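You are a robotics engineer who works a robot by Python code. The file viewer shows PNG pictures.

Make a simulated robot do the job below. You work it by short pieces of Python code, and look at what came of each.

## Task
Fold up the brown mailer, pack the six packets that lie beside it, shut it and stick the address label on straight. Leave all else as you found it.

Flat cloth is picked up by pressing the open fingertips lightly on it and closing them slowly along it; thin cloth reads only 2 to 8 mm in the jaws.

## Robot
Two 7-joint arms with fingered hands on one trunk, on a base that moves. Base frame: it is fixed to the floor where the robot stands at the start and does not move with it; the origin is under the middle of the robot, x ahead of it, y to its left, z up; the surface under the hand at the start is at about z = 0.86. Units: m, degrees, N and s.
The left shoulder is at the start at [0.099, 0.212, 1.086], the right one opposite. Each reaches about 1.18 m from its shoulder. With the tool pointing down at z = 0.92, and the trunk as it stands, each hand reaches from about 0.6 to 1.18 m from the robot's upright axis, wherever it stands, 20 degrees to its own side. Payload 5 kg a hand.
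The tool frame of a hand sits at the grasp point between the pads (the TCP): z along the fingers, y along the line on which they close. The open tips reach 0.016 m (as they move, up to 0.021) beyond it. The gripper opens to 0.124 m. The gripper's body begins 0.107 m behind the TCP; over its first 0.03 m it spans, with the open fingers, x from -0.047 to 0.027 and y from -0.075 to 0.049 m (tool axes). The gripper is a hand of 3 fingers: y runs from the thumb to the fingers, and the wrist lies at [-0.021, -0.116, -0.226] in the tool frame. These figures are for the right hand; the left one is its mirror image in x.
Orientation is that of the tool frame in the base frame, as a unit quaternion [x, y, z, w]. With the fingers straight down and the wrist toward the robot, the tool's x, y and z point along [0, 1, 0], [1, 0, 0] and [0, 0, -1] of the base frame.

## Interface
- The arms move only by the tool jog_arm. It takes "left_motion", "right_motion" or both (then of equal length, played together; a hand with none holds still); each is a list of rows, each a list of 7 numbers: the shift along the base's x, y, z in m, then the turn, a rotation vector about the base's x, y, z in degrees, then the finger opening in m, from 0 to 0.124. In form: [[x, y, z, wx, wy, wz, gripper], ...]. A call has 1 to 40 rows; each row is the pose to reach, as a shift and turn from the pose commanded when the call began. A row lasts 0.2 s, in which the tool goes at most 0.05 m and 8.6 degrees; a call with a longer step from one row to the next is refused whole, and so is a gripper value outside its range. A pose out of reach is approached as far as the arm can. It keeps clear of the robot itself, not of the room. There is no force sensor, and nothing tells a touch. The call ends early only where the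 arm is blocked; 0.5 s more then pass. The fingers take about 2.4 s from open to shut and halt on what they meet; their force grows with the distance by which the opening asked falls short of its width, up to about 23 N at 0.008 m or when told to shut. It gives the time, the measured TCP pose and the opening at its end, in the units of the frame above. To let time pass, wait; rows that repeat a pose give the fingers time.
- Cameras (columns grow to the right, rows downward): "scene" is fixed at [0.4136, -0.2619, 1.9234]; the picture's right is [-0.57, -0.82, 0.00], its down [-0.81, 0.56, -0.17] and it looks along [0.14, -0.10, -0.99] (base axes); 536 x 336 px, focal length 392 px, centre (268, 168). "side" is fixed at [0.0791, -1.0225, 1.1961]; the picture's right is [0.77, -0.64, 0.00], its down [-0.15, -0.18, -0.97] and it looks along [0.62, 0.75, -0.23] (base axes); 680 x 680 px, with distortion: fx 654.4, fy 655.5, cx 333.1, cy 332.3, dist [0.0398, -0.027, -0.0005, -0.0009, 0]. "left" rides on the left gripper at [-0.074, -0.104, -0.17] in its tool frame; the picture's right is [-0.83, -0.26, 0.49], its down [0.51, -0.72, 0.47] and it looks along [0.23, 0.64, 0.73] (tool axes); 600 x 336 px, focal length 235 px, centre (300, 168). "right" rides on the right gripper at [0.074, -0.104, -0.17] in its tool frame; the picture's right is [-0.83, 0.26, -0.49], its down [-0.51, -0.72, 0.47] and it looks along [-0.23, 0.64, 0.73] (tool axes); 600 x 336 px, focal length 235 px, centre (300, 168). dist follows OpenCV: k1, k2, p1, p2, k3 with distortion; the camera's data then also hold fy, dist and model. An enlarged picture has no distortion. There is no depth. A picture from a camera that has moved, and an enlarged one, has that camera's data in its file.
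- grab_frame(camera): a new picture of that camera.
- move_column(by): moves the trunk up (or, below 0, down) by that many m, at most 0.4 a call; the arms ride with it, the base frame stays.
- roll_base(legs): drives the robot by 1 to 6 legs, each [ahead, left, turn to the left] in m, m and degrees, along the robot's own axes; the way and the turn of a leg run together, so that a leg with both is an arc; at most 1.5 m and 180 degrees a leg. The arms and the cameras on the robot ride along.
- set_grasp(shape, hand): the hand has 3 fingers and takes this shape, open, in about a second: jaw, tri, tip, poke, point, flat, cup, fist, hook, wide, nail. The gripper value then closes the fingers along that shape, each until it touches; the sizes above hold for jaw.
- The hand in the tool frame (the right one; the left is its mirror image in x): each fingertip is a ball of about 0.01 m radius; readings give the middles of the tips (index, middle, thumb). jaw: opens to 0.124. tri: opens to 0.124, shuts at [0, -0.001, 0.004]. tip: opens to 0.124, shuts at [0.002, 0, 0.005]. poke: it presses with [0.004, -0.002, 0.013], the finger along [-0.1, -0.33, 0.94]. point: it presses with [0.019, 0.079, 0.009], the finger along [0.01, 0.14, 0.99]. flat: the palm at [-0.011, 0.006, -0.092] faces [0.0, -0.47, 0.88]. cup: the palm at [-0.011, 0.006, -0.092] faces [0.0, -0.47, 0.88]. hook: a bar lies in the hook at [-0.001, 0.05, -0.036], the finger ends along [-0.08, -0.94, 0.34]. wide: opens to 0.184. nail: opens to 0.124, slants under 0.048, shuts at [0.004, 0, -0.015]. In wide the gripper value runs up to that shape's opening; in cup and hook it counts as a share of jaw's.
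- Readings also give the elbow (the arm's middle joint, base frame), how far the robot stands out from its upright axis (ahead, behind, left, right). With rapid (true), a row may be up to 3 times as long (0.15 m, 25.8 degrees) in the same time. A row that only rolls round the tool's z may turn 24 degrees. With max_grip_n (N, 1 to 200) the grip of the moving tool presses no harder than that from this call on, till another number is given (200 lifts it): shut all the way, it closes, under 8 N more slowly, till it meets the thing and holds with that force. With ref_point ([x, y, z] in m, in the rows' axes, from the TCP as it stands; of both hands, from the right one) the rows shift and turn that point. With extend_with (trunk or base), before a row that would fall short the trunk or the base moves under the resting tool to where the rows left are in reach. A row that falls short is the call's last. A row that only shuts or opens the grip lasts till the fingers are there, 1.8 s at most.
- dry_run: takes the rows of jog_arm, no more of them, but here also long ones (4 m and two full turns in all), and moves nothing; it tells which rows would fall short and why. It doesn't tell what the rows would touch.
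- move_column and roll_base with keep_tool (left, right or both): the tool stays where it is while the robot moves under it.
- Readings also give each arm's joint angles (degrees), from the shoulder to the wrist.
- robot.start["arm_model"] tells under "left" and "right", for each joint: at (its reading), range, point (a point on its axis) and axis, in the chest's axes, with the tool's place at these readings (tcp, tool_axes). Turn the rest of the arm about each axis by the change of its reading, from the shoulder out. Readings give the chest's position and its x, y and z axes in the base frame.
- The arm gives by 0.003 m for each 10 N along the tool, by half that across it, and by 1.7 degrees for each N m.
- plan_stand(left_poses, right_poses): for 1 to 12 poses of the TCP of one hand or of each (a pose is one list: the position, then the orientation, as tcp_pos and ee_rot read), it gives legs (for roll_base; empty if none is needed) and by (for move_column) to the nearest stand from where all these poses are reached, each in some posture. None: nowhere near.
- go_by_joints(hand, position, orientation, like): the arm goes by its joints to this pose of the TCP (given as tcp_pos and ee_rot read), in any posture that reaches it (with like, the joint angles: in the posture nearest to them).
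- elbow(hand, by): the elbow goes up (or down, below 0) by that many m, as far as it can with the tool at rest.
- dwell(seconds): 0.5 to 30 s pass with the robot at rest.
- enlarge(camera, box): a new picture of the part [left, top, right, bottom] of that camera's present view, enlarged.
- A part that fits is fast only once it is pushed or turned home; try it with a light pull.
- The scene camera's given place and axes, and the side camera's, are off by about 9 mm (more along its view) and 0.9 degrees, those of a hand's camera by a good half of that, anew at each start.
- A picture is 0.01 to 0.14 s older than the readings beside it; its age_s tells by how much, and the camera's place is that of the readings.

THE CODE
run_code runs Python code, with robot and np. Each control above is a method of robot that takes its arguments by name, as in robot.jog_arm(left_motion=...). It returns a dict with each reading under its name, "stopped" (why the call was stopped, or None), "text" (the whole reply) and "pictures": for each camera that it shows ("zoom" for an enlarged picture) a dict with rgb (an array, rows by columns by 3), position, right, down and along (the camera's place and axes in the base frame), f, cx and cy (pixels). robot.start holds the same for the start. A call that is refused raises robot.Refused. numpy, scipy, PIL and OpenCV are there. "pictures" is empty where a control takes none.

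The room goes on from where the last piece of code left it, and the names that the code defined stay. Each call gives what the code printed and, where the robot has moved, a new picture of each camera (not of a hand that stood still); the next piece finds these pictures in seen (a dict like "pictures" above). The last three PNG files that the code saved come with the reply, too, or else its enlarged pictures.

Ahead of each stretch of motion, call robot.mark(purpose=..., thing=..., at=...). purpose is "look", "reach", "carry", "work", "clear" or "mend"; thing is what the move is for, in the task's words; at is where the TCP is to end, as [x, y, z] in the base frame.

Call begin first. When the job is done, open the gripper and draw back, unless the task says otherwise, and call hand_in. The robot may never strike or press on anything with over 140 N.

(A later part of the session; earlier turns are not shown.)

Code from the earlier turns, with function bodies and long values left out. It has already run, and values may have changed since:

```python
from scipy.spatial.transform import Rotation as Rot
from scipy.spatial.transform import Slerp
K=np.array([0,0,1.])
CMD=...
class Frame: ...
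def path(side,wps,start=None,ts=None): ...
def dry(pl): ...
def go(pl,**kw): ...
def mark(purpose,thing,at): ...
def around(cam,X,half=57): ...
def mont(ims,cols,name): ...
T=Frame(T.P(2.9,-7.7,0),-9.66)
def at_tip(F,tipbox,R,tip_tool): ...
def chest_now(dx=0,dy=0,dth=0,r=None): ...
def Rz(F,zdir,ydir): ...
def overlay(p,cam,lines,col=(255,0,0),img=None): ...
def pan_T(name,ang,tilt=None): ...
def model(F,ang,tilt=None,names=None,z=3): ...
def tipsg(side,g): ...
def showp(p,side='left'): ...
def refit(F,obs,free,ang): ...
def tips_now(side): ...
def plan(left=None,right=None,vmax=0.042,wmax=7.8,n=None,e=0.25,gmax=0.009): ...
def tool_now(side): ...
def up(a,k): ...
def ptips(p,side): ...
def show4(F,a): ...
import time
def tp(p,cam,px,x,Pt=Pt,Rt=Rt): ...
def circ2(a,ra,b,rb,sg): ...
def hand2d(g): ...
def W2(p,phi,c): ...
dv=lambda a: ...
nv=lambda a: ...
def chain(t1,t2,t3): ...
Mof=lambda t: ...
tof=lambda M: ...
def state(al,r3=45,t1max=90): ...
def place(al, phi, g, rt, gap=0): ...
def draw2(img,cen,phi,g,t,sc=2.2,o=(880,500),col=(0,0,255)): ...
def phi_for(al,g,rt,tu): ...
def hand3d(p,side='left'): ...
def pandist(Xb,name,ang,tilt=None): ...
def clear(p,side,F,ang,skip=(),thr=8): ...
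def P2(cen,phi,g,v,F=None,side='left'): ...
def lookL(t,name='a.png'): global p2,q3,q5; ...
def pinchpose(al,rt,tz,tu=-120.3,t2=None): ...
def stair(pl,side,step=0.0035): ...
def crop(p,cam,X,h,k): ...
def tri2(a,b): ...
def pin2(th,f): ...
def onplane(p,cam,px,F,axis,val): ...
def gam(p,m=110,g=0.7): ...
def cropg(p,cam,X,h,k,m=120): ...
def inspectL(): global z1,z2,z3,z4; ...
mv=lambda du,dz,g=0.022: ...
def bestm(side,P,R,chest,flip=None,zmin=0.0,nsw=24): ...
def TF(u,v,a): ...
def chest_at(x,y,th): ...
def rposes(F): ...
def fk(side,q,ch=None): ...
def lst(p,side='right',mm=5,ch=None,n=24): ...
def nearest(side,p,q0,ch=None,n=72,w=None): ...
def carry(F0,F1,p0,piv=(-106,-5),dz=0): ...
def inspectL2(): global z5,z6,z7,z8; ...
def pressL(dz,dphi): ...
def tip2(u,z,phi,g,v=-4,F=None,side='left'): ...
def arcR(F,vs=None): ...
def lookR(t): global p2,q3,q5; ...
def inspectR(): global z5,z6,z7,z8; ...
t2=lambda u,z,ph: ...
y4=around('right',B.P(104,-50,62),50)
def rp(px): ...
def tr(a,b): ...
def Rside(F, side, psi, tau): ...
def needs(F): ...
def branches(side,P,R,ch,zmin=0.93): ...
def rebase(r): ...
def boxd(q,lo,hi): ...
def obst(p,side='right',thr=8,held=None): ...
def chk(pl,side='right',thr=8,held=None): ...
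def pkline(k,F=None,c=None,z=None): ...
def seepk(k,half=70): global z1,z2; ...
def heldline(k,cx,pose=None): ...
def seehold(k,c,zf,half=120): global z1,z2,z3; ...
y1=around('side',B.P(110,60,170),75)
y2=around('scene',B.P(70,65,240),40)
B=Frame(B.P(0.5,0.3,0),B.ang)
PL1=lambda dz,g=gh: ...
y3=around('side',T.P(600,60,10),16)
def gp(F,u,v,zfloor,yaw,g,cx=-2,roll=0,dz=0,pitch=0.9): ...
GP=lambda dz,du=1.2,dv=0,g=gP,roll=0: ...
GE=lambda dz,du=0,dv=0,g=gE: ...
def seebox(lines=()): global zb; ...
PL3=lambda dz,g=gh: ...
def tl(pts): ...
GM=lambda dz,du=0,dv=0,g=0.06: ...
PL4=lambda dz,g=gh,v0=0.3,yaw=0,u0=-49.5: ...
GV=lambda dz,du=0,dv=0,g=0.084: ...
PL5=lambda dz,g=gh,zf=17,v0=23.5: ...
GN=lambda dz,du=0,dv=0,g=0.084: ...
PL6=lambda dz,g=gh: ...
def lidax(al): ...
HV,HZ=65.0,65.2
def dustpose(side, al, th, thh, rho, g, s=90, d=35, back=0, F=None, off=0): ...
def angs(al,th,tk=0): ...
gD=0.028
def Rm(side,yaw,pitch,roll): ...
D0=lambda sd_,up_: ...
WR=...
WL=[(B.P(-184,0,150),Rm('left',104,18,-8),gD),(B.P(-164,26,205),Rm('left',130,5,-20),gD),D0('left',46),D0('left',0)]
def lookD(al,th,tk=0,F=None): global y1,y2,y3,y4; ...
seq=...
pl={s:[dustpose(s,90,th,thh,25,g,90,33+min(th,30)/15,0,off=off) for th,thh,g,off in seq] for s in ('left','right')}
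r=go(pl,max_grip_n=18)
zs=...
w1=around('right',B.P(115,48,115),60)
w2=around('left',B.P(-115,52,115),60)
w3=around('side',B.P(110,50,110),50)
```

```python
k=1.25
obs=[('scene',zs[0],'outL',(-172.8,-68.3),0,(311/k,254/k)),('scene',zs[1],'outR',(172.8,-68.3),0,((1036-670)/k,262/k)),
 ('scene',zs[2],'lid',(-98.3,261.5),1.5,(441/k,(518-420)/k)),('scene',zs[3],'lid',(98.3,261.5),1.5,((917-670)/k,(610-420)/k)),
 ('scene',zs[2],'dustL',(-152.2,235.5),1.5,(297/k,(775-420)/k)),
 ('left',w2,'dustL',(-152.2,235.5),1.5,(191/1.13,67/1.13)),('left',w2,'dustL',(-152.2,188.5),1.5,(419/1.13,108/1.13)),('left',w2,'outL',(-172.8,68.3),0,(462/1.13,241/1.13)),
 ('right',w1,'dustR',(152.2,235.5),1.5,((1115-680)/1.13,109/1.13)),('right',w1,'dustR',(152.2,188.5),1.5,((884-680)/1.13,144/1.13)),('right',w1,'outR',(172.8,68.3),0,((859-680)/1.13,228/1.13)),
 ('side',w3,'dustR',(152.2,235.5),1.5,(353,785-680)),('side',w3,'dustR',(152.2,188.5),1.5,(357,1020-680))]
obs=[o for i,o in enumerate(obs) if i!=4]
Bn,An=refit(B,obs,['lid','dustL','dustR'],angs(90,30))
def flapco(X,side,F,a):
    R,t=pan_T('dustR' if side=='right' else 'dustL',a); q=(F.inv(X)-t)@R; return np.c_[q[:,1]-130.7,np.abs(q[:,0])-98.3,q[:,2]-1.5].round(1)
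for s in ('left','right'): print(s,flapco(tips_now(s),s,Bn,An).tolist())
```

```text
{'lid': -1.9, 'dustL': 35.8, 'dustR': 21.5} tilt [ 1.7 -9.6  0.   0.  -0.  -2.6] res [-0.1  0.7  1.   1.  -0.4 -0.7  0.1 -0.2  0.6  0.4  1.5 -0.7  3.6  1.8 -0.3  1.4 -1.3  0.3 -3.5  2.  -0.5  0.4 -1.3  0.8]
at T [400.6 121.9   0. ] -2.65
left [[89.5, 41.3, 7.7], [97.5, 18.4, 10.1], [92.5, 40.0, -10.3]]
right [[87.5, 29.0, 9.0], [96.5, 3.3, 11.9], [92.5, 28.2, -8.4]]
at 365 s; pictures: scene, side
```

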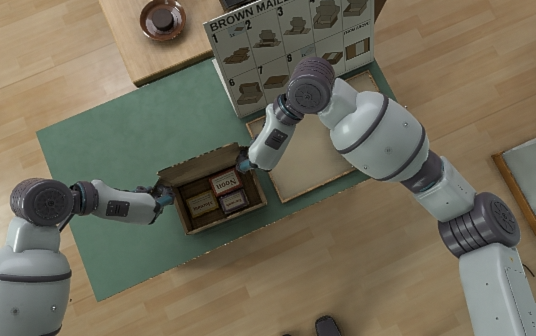

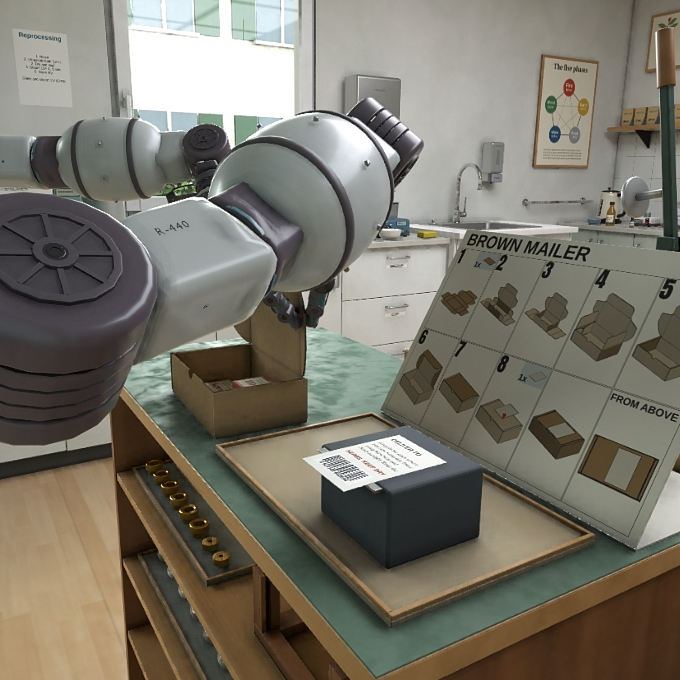

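```python
B=Bn
def dustT(side,al,th,thh,rho,s,d,off=9.3,tt=(0,-12.3,2.5),g=0.0,F=None):
    F=F or B; sg=1 if side=='right' else -1; es,n=lidax(al); U_=np.array([sg,0,0.])
    ed=lambda t:np.cos(np.radians(t))*U_+np.sin(np.radians(t))*n
    o_=lambda t:np.sin(np.radians(t))*U_-np.cos(np.radians(t))*n
    X=np.array([sg*98.3,HV,HZ])+s*es+d*ed(th)+off*o_(th); z=-es*np.cos(np.radians(rho))-ed(thh)*np.sin(np.radians(rho))
    R=Rz(F,z,-o_(thh)); return (at_tip(F,X,R,tt),R,g)
S0={'left':(35.8,50.6,40.0,38.5),'right':(21.5,45.4,28.2,26.5)}
def ffold(side):
    th0,thh0,d0,d1=S0[side]; p0=dustT(side,90,th0,thh0,25,92,d0); dp=CMD[side][0]-p0[0]; print(side,(dp@B.M*1000).round(1),np.degrees((CMD[side][1]*p0[1].inv()).magnitude()).round(1))
    def f(x):
        th=th0+(95-th0)*x; lag0=thh0-th0; lag=np.interp(x,[0,0.5,1],[lag0,min(lag0,18),6]); p=dustT(side,90,th,th+lag,25,92,d0+(d1-d0)*x)
        return (p[0]+dp*(1-x),p[1],0.0)
    return f
pl=plan(left=ffold('left'),right=ffold('right'),wmax=5.5,e=0.2); print(len(pl['right']))
for s in ('left','right'): print(B.inv(pl[s][-1][0]).round(1),clear(pl[s][-1],s,B,angs(90,95),thr=4))
dry(pl); r=go(pl); time.sleep(0.7); tool_now('left'); tool_now('right'); lookD(90,95)
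```

```text
left [ 0.1  1.5 -0.2] 0.0
right [-0.4 -0.9 -0.2] 0.0
13
[-91.9  27.1 159.5] ['th-dustL -3']
[ 93.   39.1 159.5] ['md-lid -3', 'th-dustR -3']
13 rows: every row is in reach
left fingertips at the last pose, as now bent (base frame): [[0.609, -0.135, 1.013], [0.631, -0.144, 1.021], [0.616, -0.118, 1.016]]
right fingertips at the last pose, as now bent (base frame): [[0.584, -0.308, 1.011], [0.609, -0.305, 1.02], [0.585, -0.326, 1.016]]
t 368.0 stopped None
  left tcp [-93.2  26.4 159.1] err [-1.3 -0.7 -0.4] [ 0.  -0.2  0.2] g 0.0023 q [84.8, 51.2, -76.2, 103.9, 78.3, -46.8, -39.1]
     tips(box) [[-88.0, 20.1, 152.3], [-88.1, 42.9, 161.2], [-106.5, 24.6, 156.7]] tool [[-9.4, 3.9, 3.1], [14.6, 8.2, 4.5], [-0.3, -13.4, 2.5]]
  right tcp [ 93.4  39.9 160.5] err [0.4 0.8 1. ] [ 0.2 -0.   0. ] g 0.0016 q [62.5, 32.2, -45.1, 104.1, 54.9, -69.6, -34.4]
     tips(box) [[91.1, 32.5, 152.9], [86.8, 56.3, 164.1], [108.1, 40.4, 158.9]] tool [[10.3, 0.8, 3.6], [-14.9, 9.6, 3.0], [-2.3, -14.3, 2.8]]
[[-9.0, 4.0, 2.0], [15.0, 9.0, 3.0], [-1.0, -13.0, 3.0]] 0.0 [[-86.0, 21.0, 154.0], [-86.0, 44.0, 163.0], [-105.0, 25.0, 157.0]]
[[9.0, 2.0, 4.0], [-16.0, 10.0, 4.0], [-2.0, -14.0, 3.0]] 0.0 [[90.0, 33.0, 152.0], [86.0, 57.0, 163.0], [107.0, 40.0, 158.0]]
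at 368 s; pictures: scene, right, left, side, a.png
```

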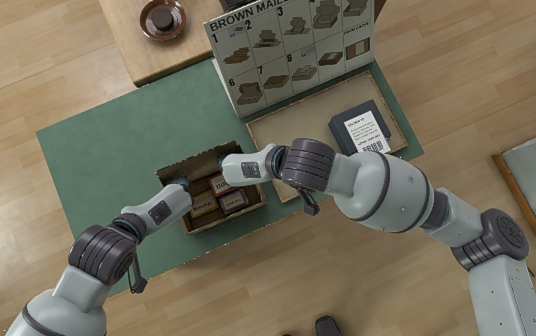

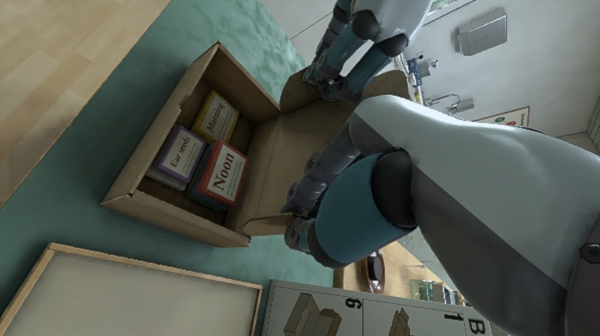

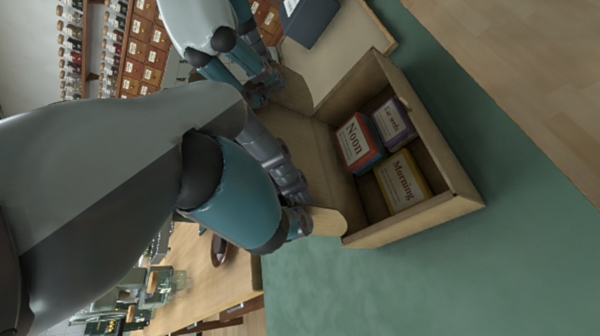

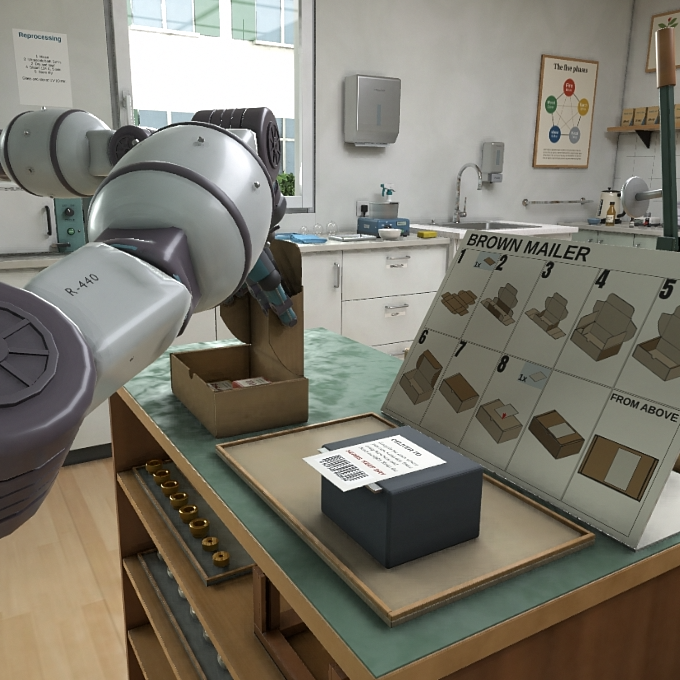

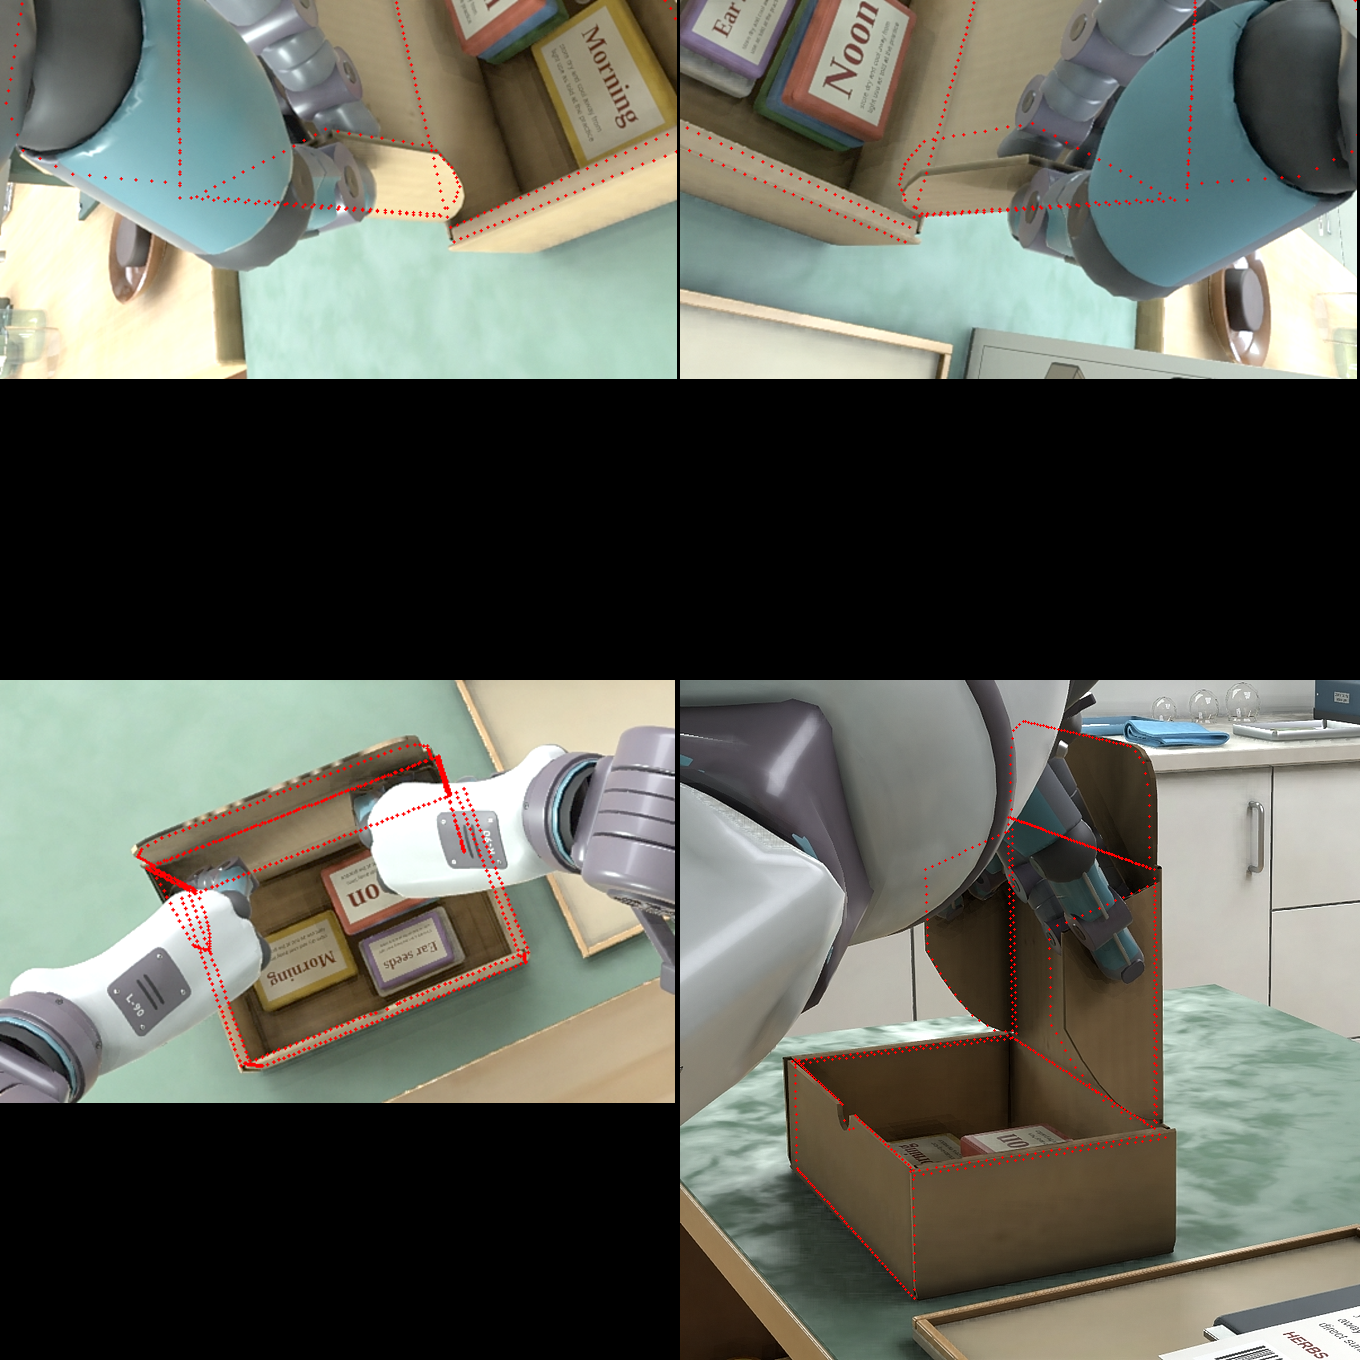

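```python
def zoomD(al):
    global zs,w1,w2,w3,w4
    es,n=lidax(al); c=np.array([0,HV,HZ])+55*es+35*n
    zs=[around('scene',B.P(u_,v_,z_),h) for u_,v_,z_,h in ((-107,-66,64,16),(107,-66,64,16))]
    w1=around('right',B.P(c+[100,0,0]),60); w2=around('left',B.P(c-[100,0,0]),60); w3=around('left',B.P(c+[100,0,0]),40); w4=around('right',B.P(c-[100,0,0]),40)
def showD(F,a):
    nm=['lid','dustR','dustL','topR','topL']
    ims=[up(overlay(w,c,model(F,a,names=nm,z=1.5),img=gam(w,150)),1.12) for w,c in ((w2,'left'),(w1,'right'),(w4,'right'),(w3,'left'))]+[up(overlay(z,'scene',model(F,a,names=['outR','outL','front'],z=0),img=gam(z,170)),1.25) for z in zs]
    mont(ims,2,'a.png')
zoomD(90); showD(B,dict(angs(89,95),dustR=85))
```

```text
at 368 s; pictures: a.png
```

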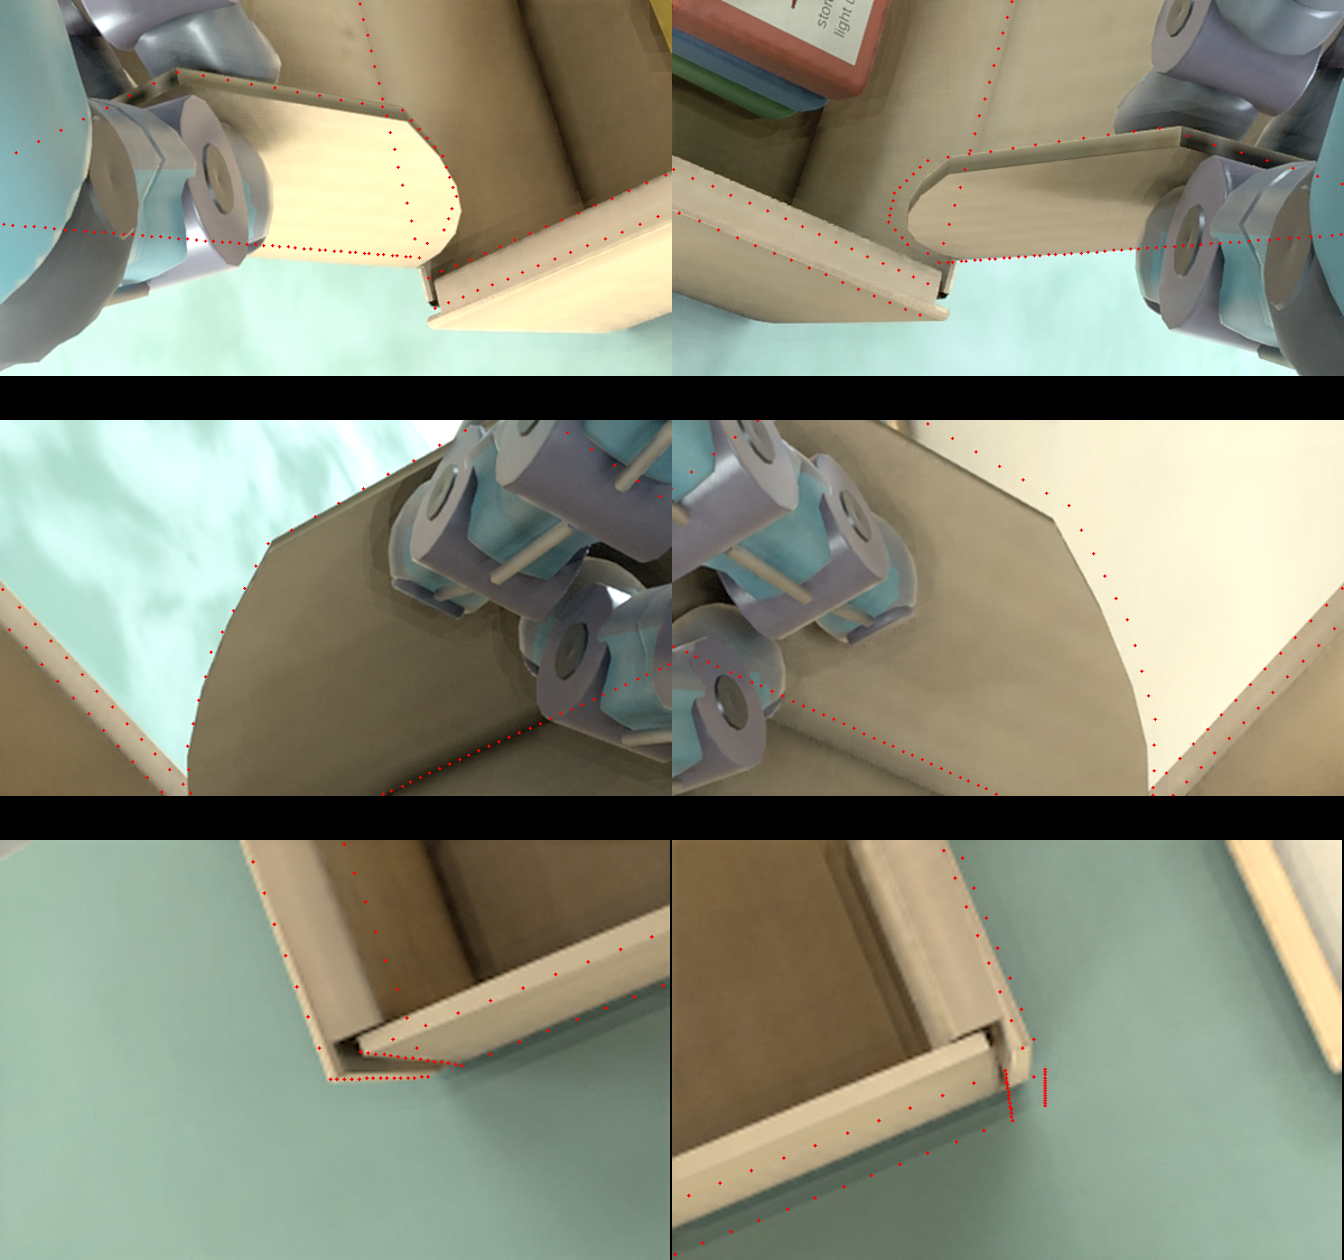

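```python
F_=Frame(B.o,B.ang+0.9); B=Frame(F_.o+B.P(-107,-66,0)-F_.P(-107,-66,0),F_.ang)
def rigid(p,X,ax,deg):
    Q=Rot.from_rotvec(np.array(ax)*np.radians(deg)); return (X+Q.apply(p[0]-X),Q*p[1],p[2])
def flower(side,al0,al1,dth,x_th=(0,0.35)):
    p0=tuple(CMD[side]); sg=1 if side=='right' else -1; es,n=lidax(al0)
    def f(x):
        p=rigid(p0,B.P(sg*98.3,HV,HZ),B.M@es,-sg*dth*np.interp(x,x_th,[0,1]))
        return rigid(p,B.P(0,HV,HZ),B.U,(al0-al1)*x)
    return f
pl=plan(left=flower('left',89.5,64,0),right=flower('right',89.5,64,8,(0,0.55)),wmax=5.5,e=0.25); print(len(pl['right']))
for s in ('left','right'): print(B.inv(pl[s][-1][0]).round(1),clear(pl[s][-1],s,B,angs(64,94),thr=4))
dry(pl); mark('work','lid of the mailer',pl['right'][-1][0]); r=go(pl); time.sleep(0.5); zoomD(64); showD(B,angs(64,94))
```

```text
7
[-90.5 -10.  133.9] ['th-dustL -5']
[ 90.7  -1.1 138.1] ['md-lid -5', 'md-tuck 1', 'th-dustR -6']
7 rows: every row is in reach
left fingertips at the last pose, as now bent (base frame): [[0.576, -0.129, 0.984], [0.592, -0.132, 1.002], [0.583, -0.111, 0.99]]
right fingertips at the last pose, as now bent (base frame): [[0.552, -0.299, 0.986], [0.568, -0.301, 1.007], [0.55, -0.316, 0.994]]
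t 369.9 stopped None
  left tcp [-90.7  -9.9 136.7] err [-0.2  0.1  2.8] [-0.  -0.4  0.2] g 0.0023 q [67.6, 57.8, -70.3, 118.6, 32.8, -31.3, -20.4]
     tips(box) [[-85.5, -12.8, 127.9], [-85.4, 4.0, 145.7], [-104.0, -8.3, 134.1]] tool [[-9.4, 3.9, 3.1], [14.6, 8.2, 4.5], [1.2, -13.0, 3.9]]
  right tcp [ 92.1  -1.7 140.6] err [ 1.4 -0.6  2.5] [-0.1 -0.2  0.4] g 0.0012 q [46.7, 34.9, -45.6, 119.6, 16.9, -54.7, -21.8]
     tips(box) [[88.8, -2.7, 132.6], [88.9, 12.4, 150.9], [107.3, -1.6, 138.6]] tool [[7.6, 1.6, 4.0], [-15.1, 8.7, 3.4], [-3.1, -14.6, 3.5]]
at 370 s; pictures: scene, right, left, side, a.png
```

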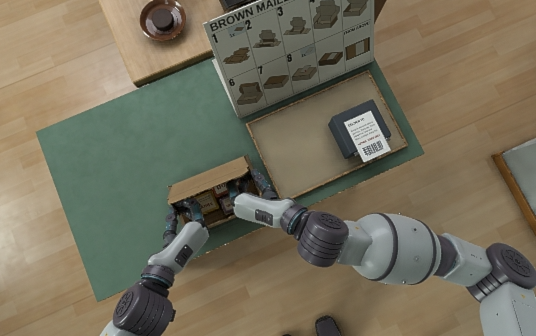

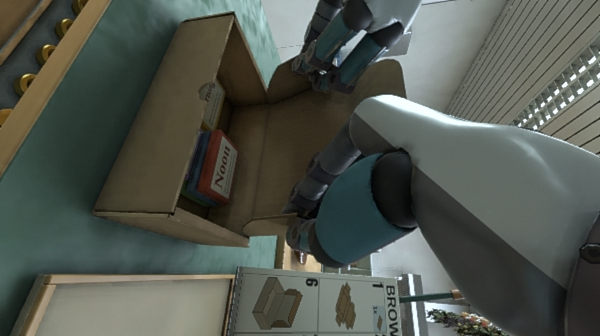

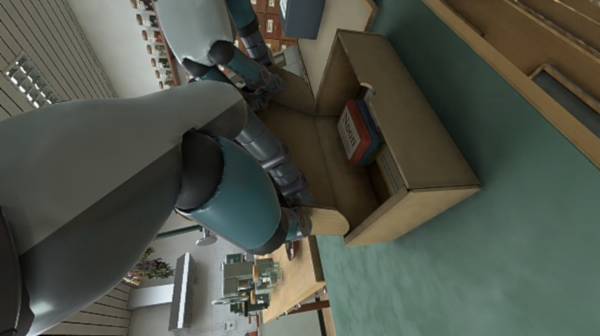

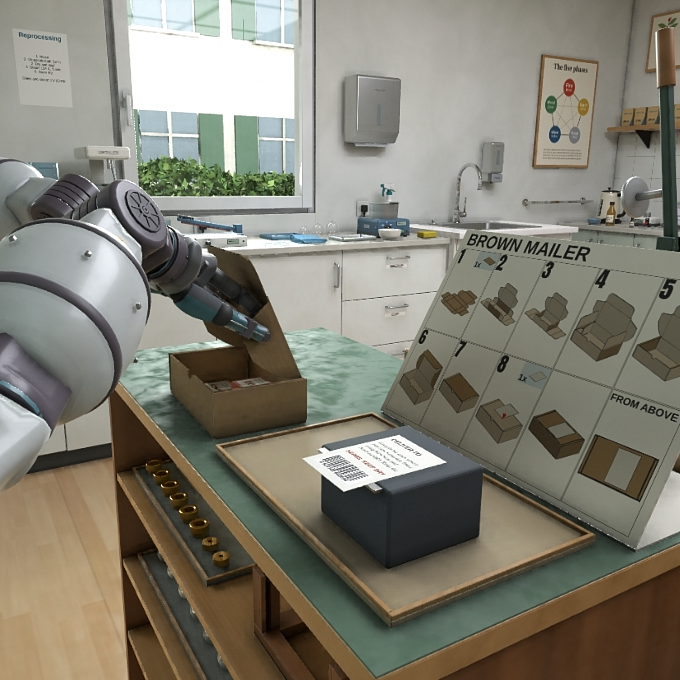

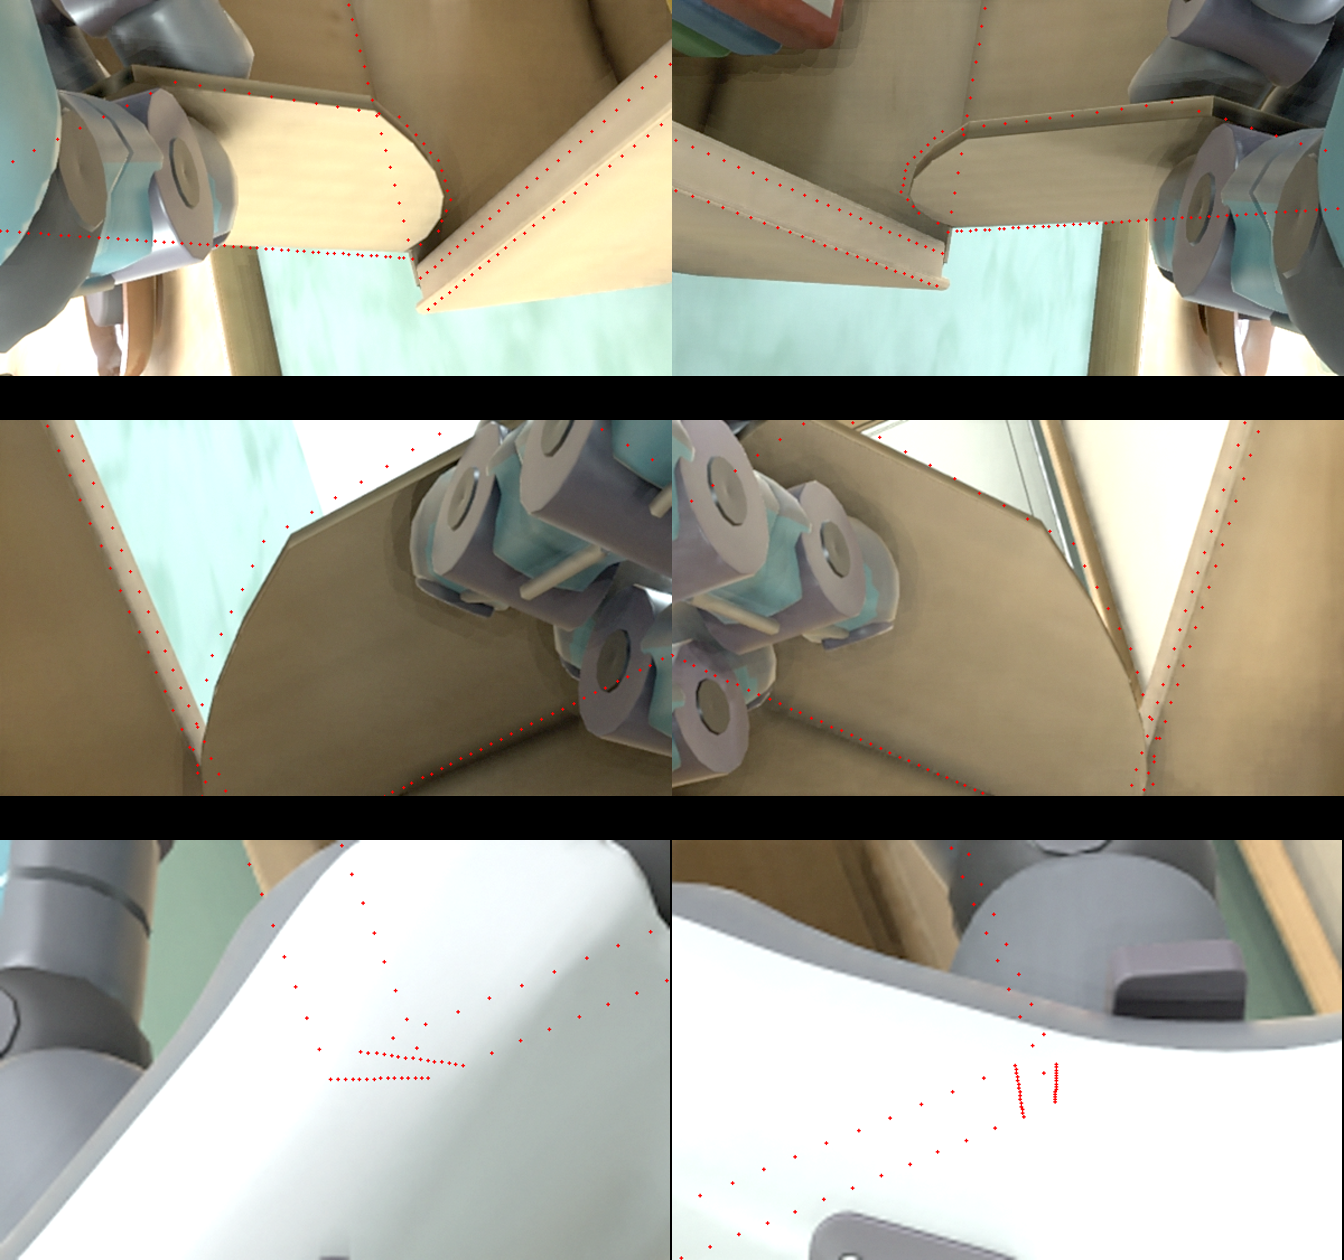

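```python
pl=plan(left=flower('left',64.5,42,-6,(0.55,1)),right=flower('right',64.5,42,-6,(0.55,1)),wmax=5,e=0.25); print(len(pl['right']))
for s in ('left','right'): print(B.inv(pl[s][-1][0]).round(1),clear(pl[s][-1],s,B,angs(42,89),thr=8))
dry(pl); r=go(pl); time.sleep(0.5); lookD(42,89); print(T.inv(r['right_elbow']),T.inv(r['left_elbow']))
```

```text
7
[-94.5 -31.   99.5] ['th-dustL -4']
[ 93.7 -24.4 106.8] ['md-lid -1', 'md-tuck 6', 'th-dustR -5']
7 rows: every row is in reach
left fingertips at the last pose, as now bent (base frame): [[0.56, -0.12, 0.949], [0.567, -0.124, 0.972], [0.565, -0.104, 0.958]]
right fingertips at the last pose, as now bent (base frame): [[0.533, -0.298, 0.957], [0.539, -0.298, 0.98], [0.529, -0.316, 0.964]]
t 371.8 stopped None
  left tcp [-94.1 -32.4 101.3] err [ 0.4 -1.5  1.8] [ 0.1 -0.5 -0.1] g 0.0022 q [41.6, 55.9, -54.5, 118.3, -9.2, -16.5, -13.0]
     tips(box) [[-89.5, -32.4, 93.9], [-87.1, -23.5, 114.4], [-107.7, -29.8, 100.9]] tool [[-7.4, 4.1, 2.1], [14.6, 8.2, 4.5], [1.4, -13.5, 3.0]]
  right tcp [ 93.9 -24.7 109.4] err [ 0.2 -0.3  2.6] [0.1 0.  0.2] g 0.0016 q [31.6, 35.4, -43.6, 119.4, -12.2, -31.3, -22.0]
     tips(box) [[90.1, -23.5, 99.7], [87.2, -14.2, 124.3], [106.3, -23.7, 106.3]] tool [[9.6, 2.1, 3.6], [-15.4, 10.8, 4.8], [-0.1, -12.5, 3.0]]
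[ 914.0211 -416.4444  102.5   ] [-145.9905 -404.0397  229.5   ]
at 372 s; pictures: scene, right, left, side, a.png
```

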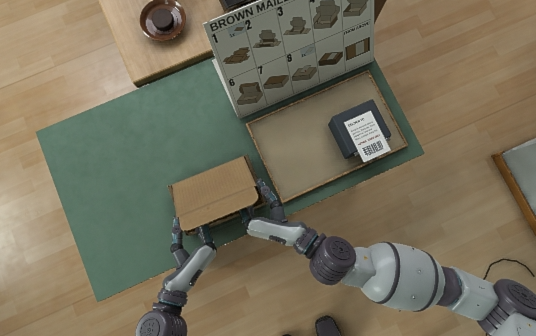

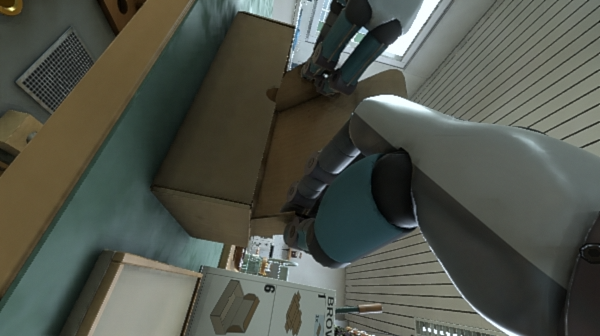

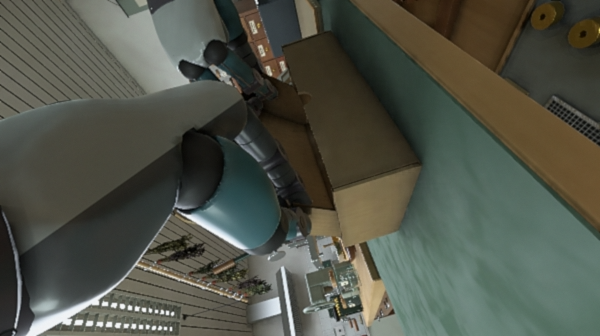

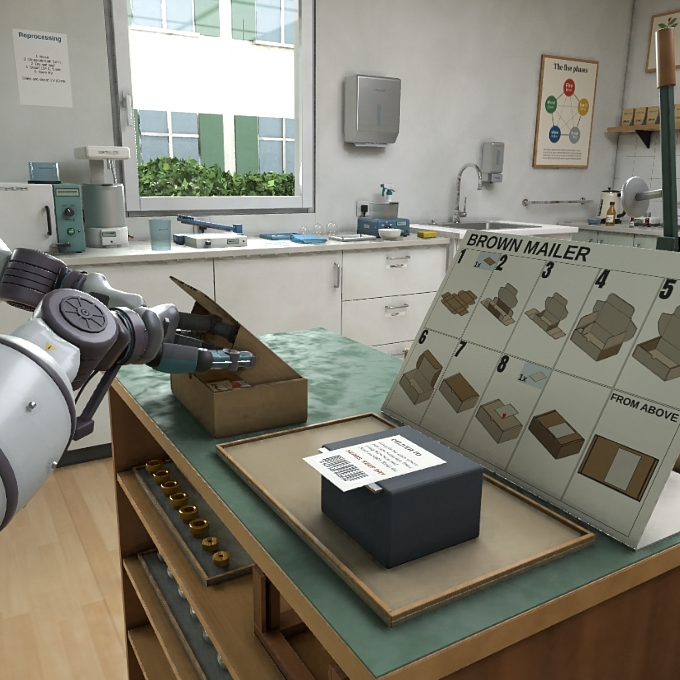

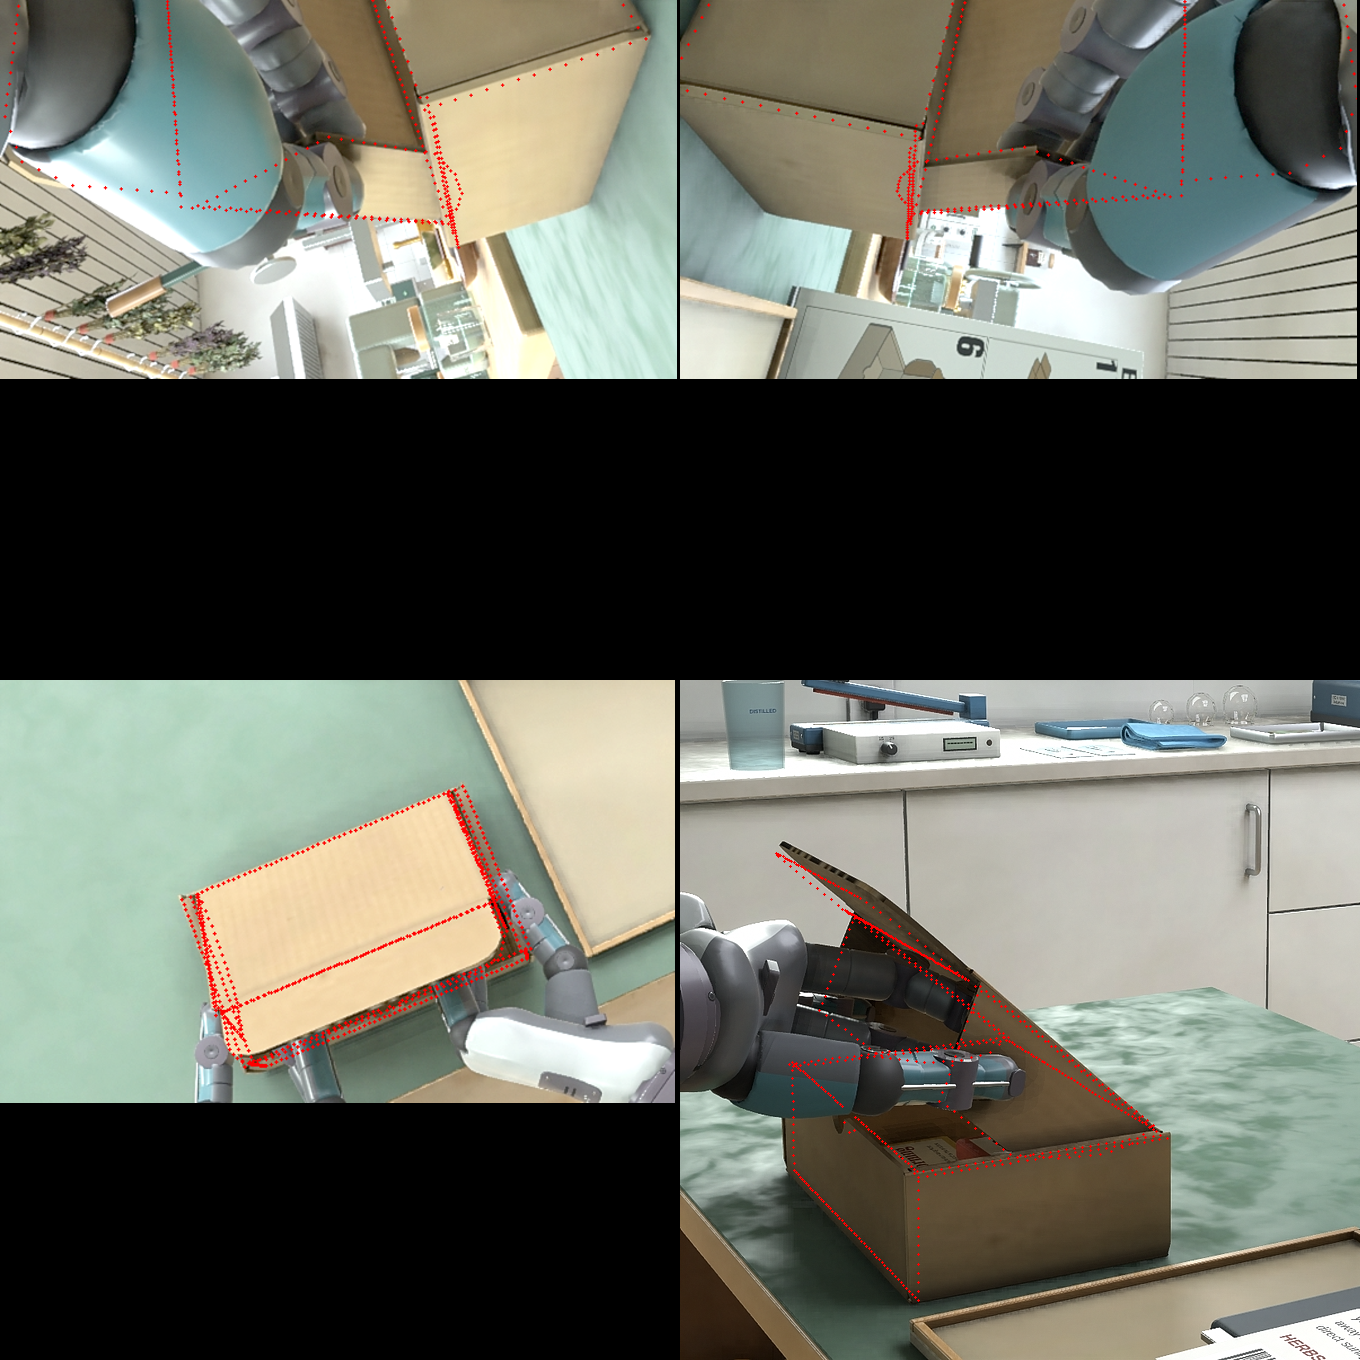

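```python
B=Frame(B.P(-0.5,-1.0,0),B.ang)
def backpose(al,s,cT=0,cF=0,u0=-15,zF=50,kap=22,F=None):
    F=F or B; es,n=lidax(al); Tb=np.array([0,HV,HZ])+s*es-n*(11.5+cT); Fb=np.array([0,66.8+10+cF,zF])
    g=0.07
    for _ in range(6):
        t=tipsg('left',g); a=t[1]-t[2]; dl=Fb-Tb; D=np.linalg.norm(dl); g=float(np.clip(g+(D-np.linalg.norm(a))/1000,0,0.124))
    e=dl/D; w=np.array([0,e[2],-e[1]]); z=np.cos(np.radians(kap))*np.array([1.,0,0])+np.sin(np.radians(kap))*w
    R=Rot.align_vectors([F.M@e,F.M@z],[a/np.linalg.norm(a),[0,0,1]],weights=[1000,1])[0]
    return (at_tip(F,Fb+[u0,0,0],R,t[1]),R,g)
BK=backpose(43,72,2.5,2.0); print(BK[2],B.inv(ptips(BK,'left')).round(1),clear(BK,'left',B,angs(43,89),thr=12)); showp(BK)
for al in (35,25,15,5,0):
    p=backpose(al,74); print(al,round(p[2],3),clear(p,'left',B,angs(al,89,95),thr=6),branches('left',p[0],p[1],chest_now()))
p0=CMD['left']; zt=p0[1].apply([0,0,1]); sl=Slerp([0,1],Rot.from_quat([p0[1].as_quat(),BK[1].as_quat()])); print(np.degrees((p0[1].inv()*BK[1]).magnitude()))
BKa=backpose(43,72,9,8,u0=-135); BKb=backpose(43,72,6,5,u0=-70)
WL=[(p0[0]-zt*0.002,p0[1],0.014),(p0[0]-zt*0.052,p0[1],0.02),(B.P(-165,-82,128),sl(0.2),0.035),(B.P(-200,0,112),sl(0.65),0.065),BKa,BKb,BK]
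pl=plan(left=path('left',WL,ts=[1.5,4,7.5,14,20,22.5,25]),e=0.1,gmax=0.016); pl['left'][0]=(p0[0],p0[1],0.014); stair(pl,'left'); print(len(pl['left']))
for i,p in enumerate(pl['left']): print(i,B.inv(p[0]).round(0),round(p[2],3),clear(p,'left',B,angs(43,89),thr=8,skip=('feL','beL')))
dry(pl);
```

```text
0.07145241963299344 [[ -6.   93.2  66.6]
 [-15.   78.8  50. ]
 [-15.   21.9 124.5]] ['md-back 2', 'th-lid 3']
[[-6.0, 93.0, 67.0], [-15.0, 79.0, 50.0], [-15.0, 22.0, 125.0]] wrist [-240.   25.  212.]
35 0.072 ['md-back -0', 'th-lid 1'] 61 [60, 38, -52, 81, 99, -52, 56] z1.08 | 48 [55, 34, -41, 81, -89, 59, -123] z1.04
25 0.071 ['md-back -0', 'th-lid 1'] 59 [58, 40, -52, 84, 98, -45, 50] z1.07 | 43 [52, 35, -41, 84, -89, 52, -129] z1.04
15 0.07 ['md-back -0', 'th-lid 1'] 57 [50, 36, -41, 86, 91, -46, 44] z1.03 | 36 [50, 36, -41, 86, -89, 46, -136] z1.03
5 0.068 ['md-back -0', 'th-lid 1'] 56 [47, 37, -41, 88, 93, -39, 35] z1.02 | 27 [47, 37, -41, 88, -87, 39, -145] z1.02
0 0.068 ['md-back 0', 'th-lid 1'] 56 [46, 37, -41, 88, 95, -36, 30] z1.02 | 38 [89, 47, -109, 88, 24, 13, 133] z1.23
179.3748321318872
43
0 [-94. -30. 100.] 0.014 ['th-dustL 2']
1 [-94. -30. 100.] 0.006 ['th-dustL -2']
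2 [-94. -31. 100.] 0.01 ['th-dustL 0']
3 [-94. -33. 100.] 0.015 ['th-dustL 2']
4 [-94. -45. 103.] 0.015 ['th-dustL 2']
5 [-93. -62. 108.] 0.015 ['nail-dustL 4']
6 [-93. -76. 112.] 0.019 []
7 [-93. -80. 116.] 0.019 []
8 [-101.  -81.  119.] 0.023 []
9 [-115.  -81.  122.] 0.023 []
10 [-133.  -82.  125.] 0.029 []
11 [-150.  -82.  127.] 0.029 []
12 [-162.  -82.  128.] 0.034 []
13 [-168.  -81.  128.] 0.034 []
14 [-174.  -78.  127.] 0.04 []
15 [-179.  -73.  126.] 0.04 []
16 [-183.  -65.  125.] 0.045 []
17 [-187.  -57.  123.] 0.045 []
18 [-191.  -47.  121.] 0.051 []
19 [-194.  -37.  119.] 0.051 []
20 [-197.  -26.  117.] 0.057 []
21 [-199.  -16.  115.] 0.057 []
22 [-200.   -7.  114.] 0.062 []
23 [-200.    0.  112.] 0.062 []
24 [-199.    8.  110.] 0.066 []
25 [-196.   16.  108.] 0.066 []
26 [-192.   25.  106.] 0.066 []
27 [-186.   33.  104.] 0.066 []
28 [-179.   41.  102.] 0.071 []
29 [-171.   48.  100.] 0.071 []
30 [-162.   54.   99.] 0.071 []
31 [-153.   59.   97.] 0.071 []
32 [-143.   61.   96.] 0.075 []
33 [-133.   62.   96.] 0.075 []
34 [-118.   61.   96.] 0.075 ['md-outL 7']
35 [-101.   61.   95.] 0.075 ['md-back 7', 'md-outL 7']
36 [-83.  60.  95.] 0.075 ['md-back 6', 'th-lid 7']
37 [-67.  59.  95.] 0.075 ['md-back 5', 'th-lid 6']
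38 [-53.  58.  95.] 0.075 ['md-back 5', 'th-lid 5']
39 [-39.  58.  94.] 0.075 ['md-back 4', 'th-lid 5']
40 [-28.  57.  94.] 0.075 ['md-back 4', 'th-lid 4']
41 [-21.  57.  94.] 0.071 ['md-back 2', 'th-lid 3']
42 [-16.  56.  94.] 0.071 ['md-back 2', 'th-lid 3']
43 rows: every row is in reach
left fingertips at the last pose, as now bent (base frame): [[0.635, -0.216, 0.954], [0.625, -0.207, 0.936], [0.618, -0.208, 0.959]]
at 372 s; pictures: scene, side
```

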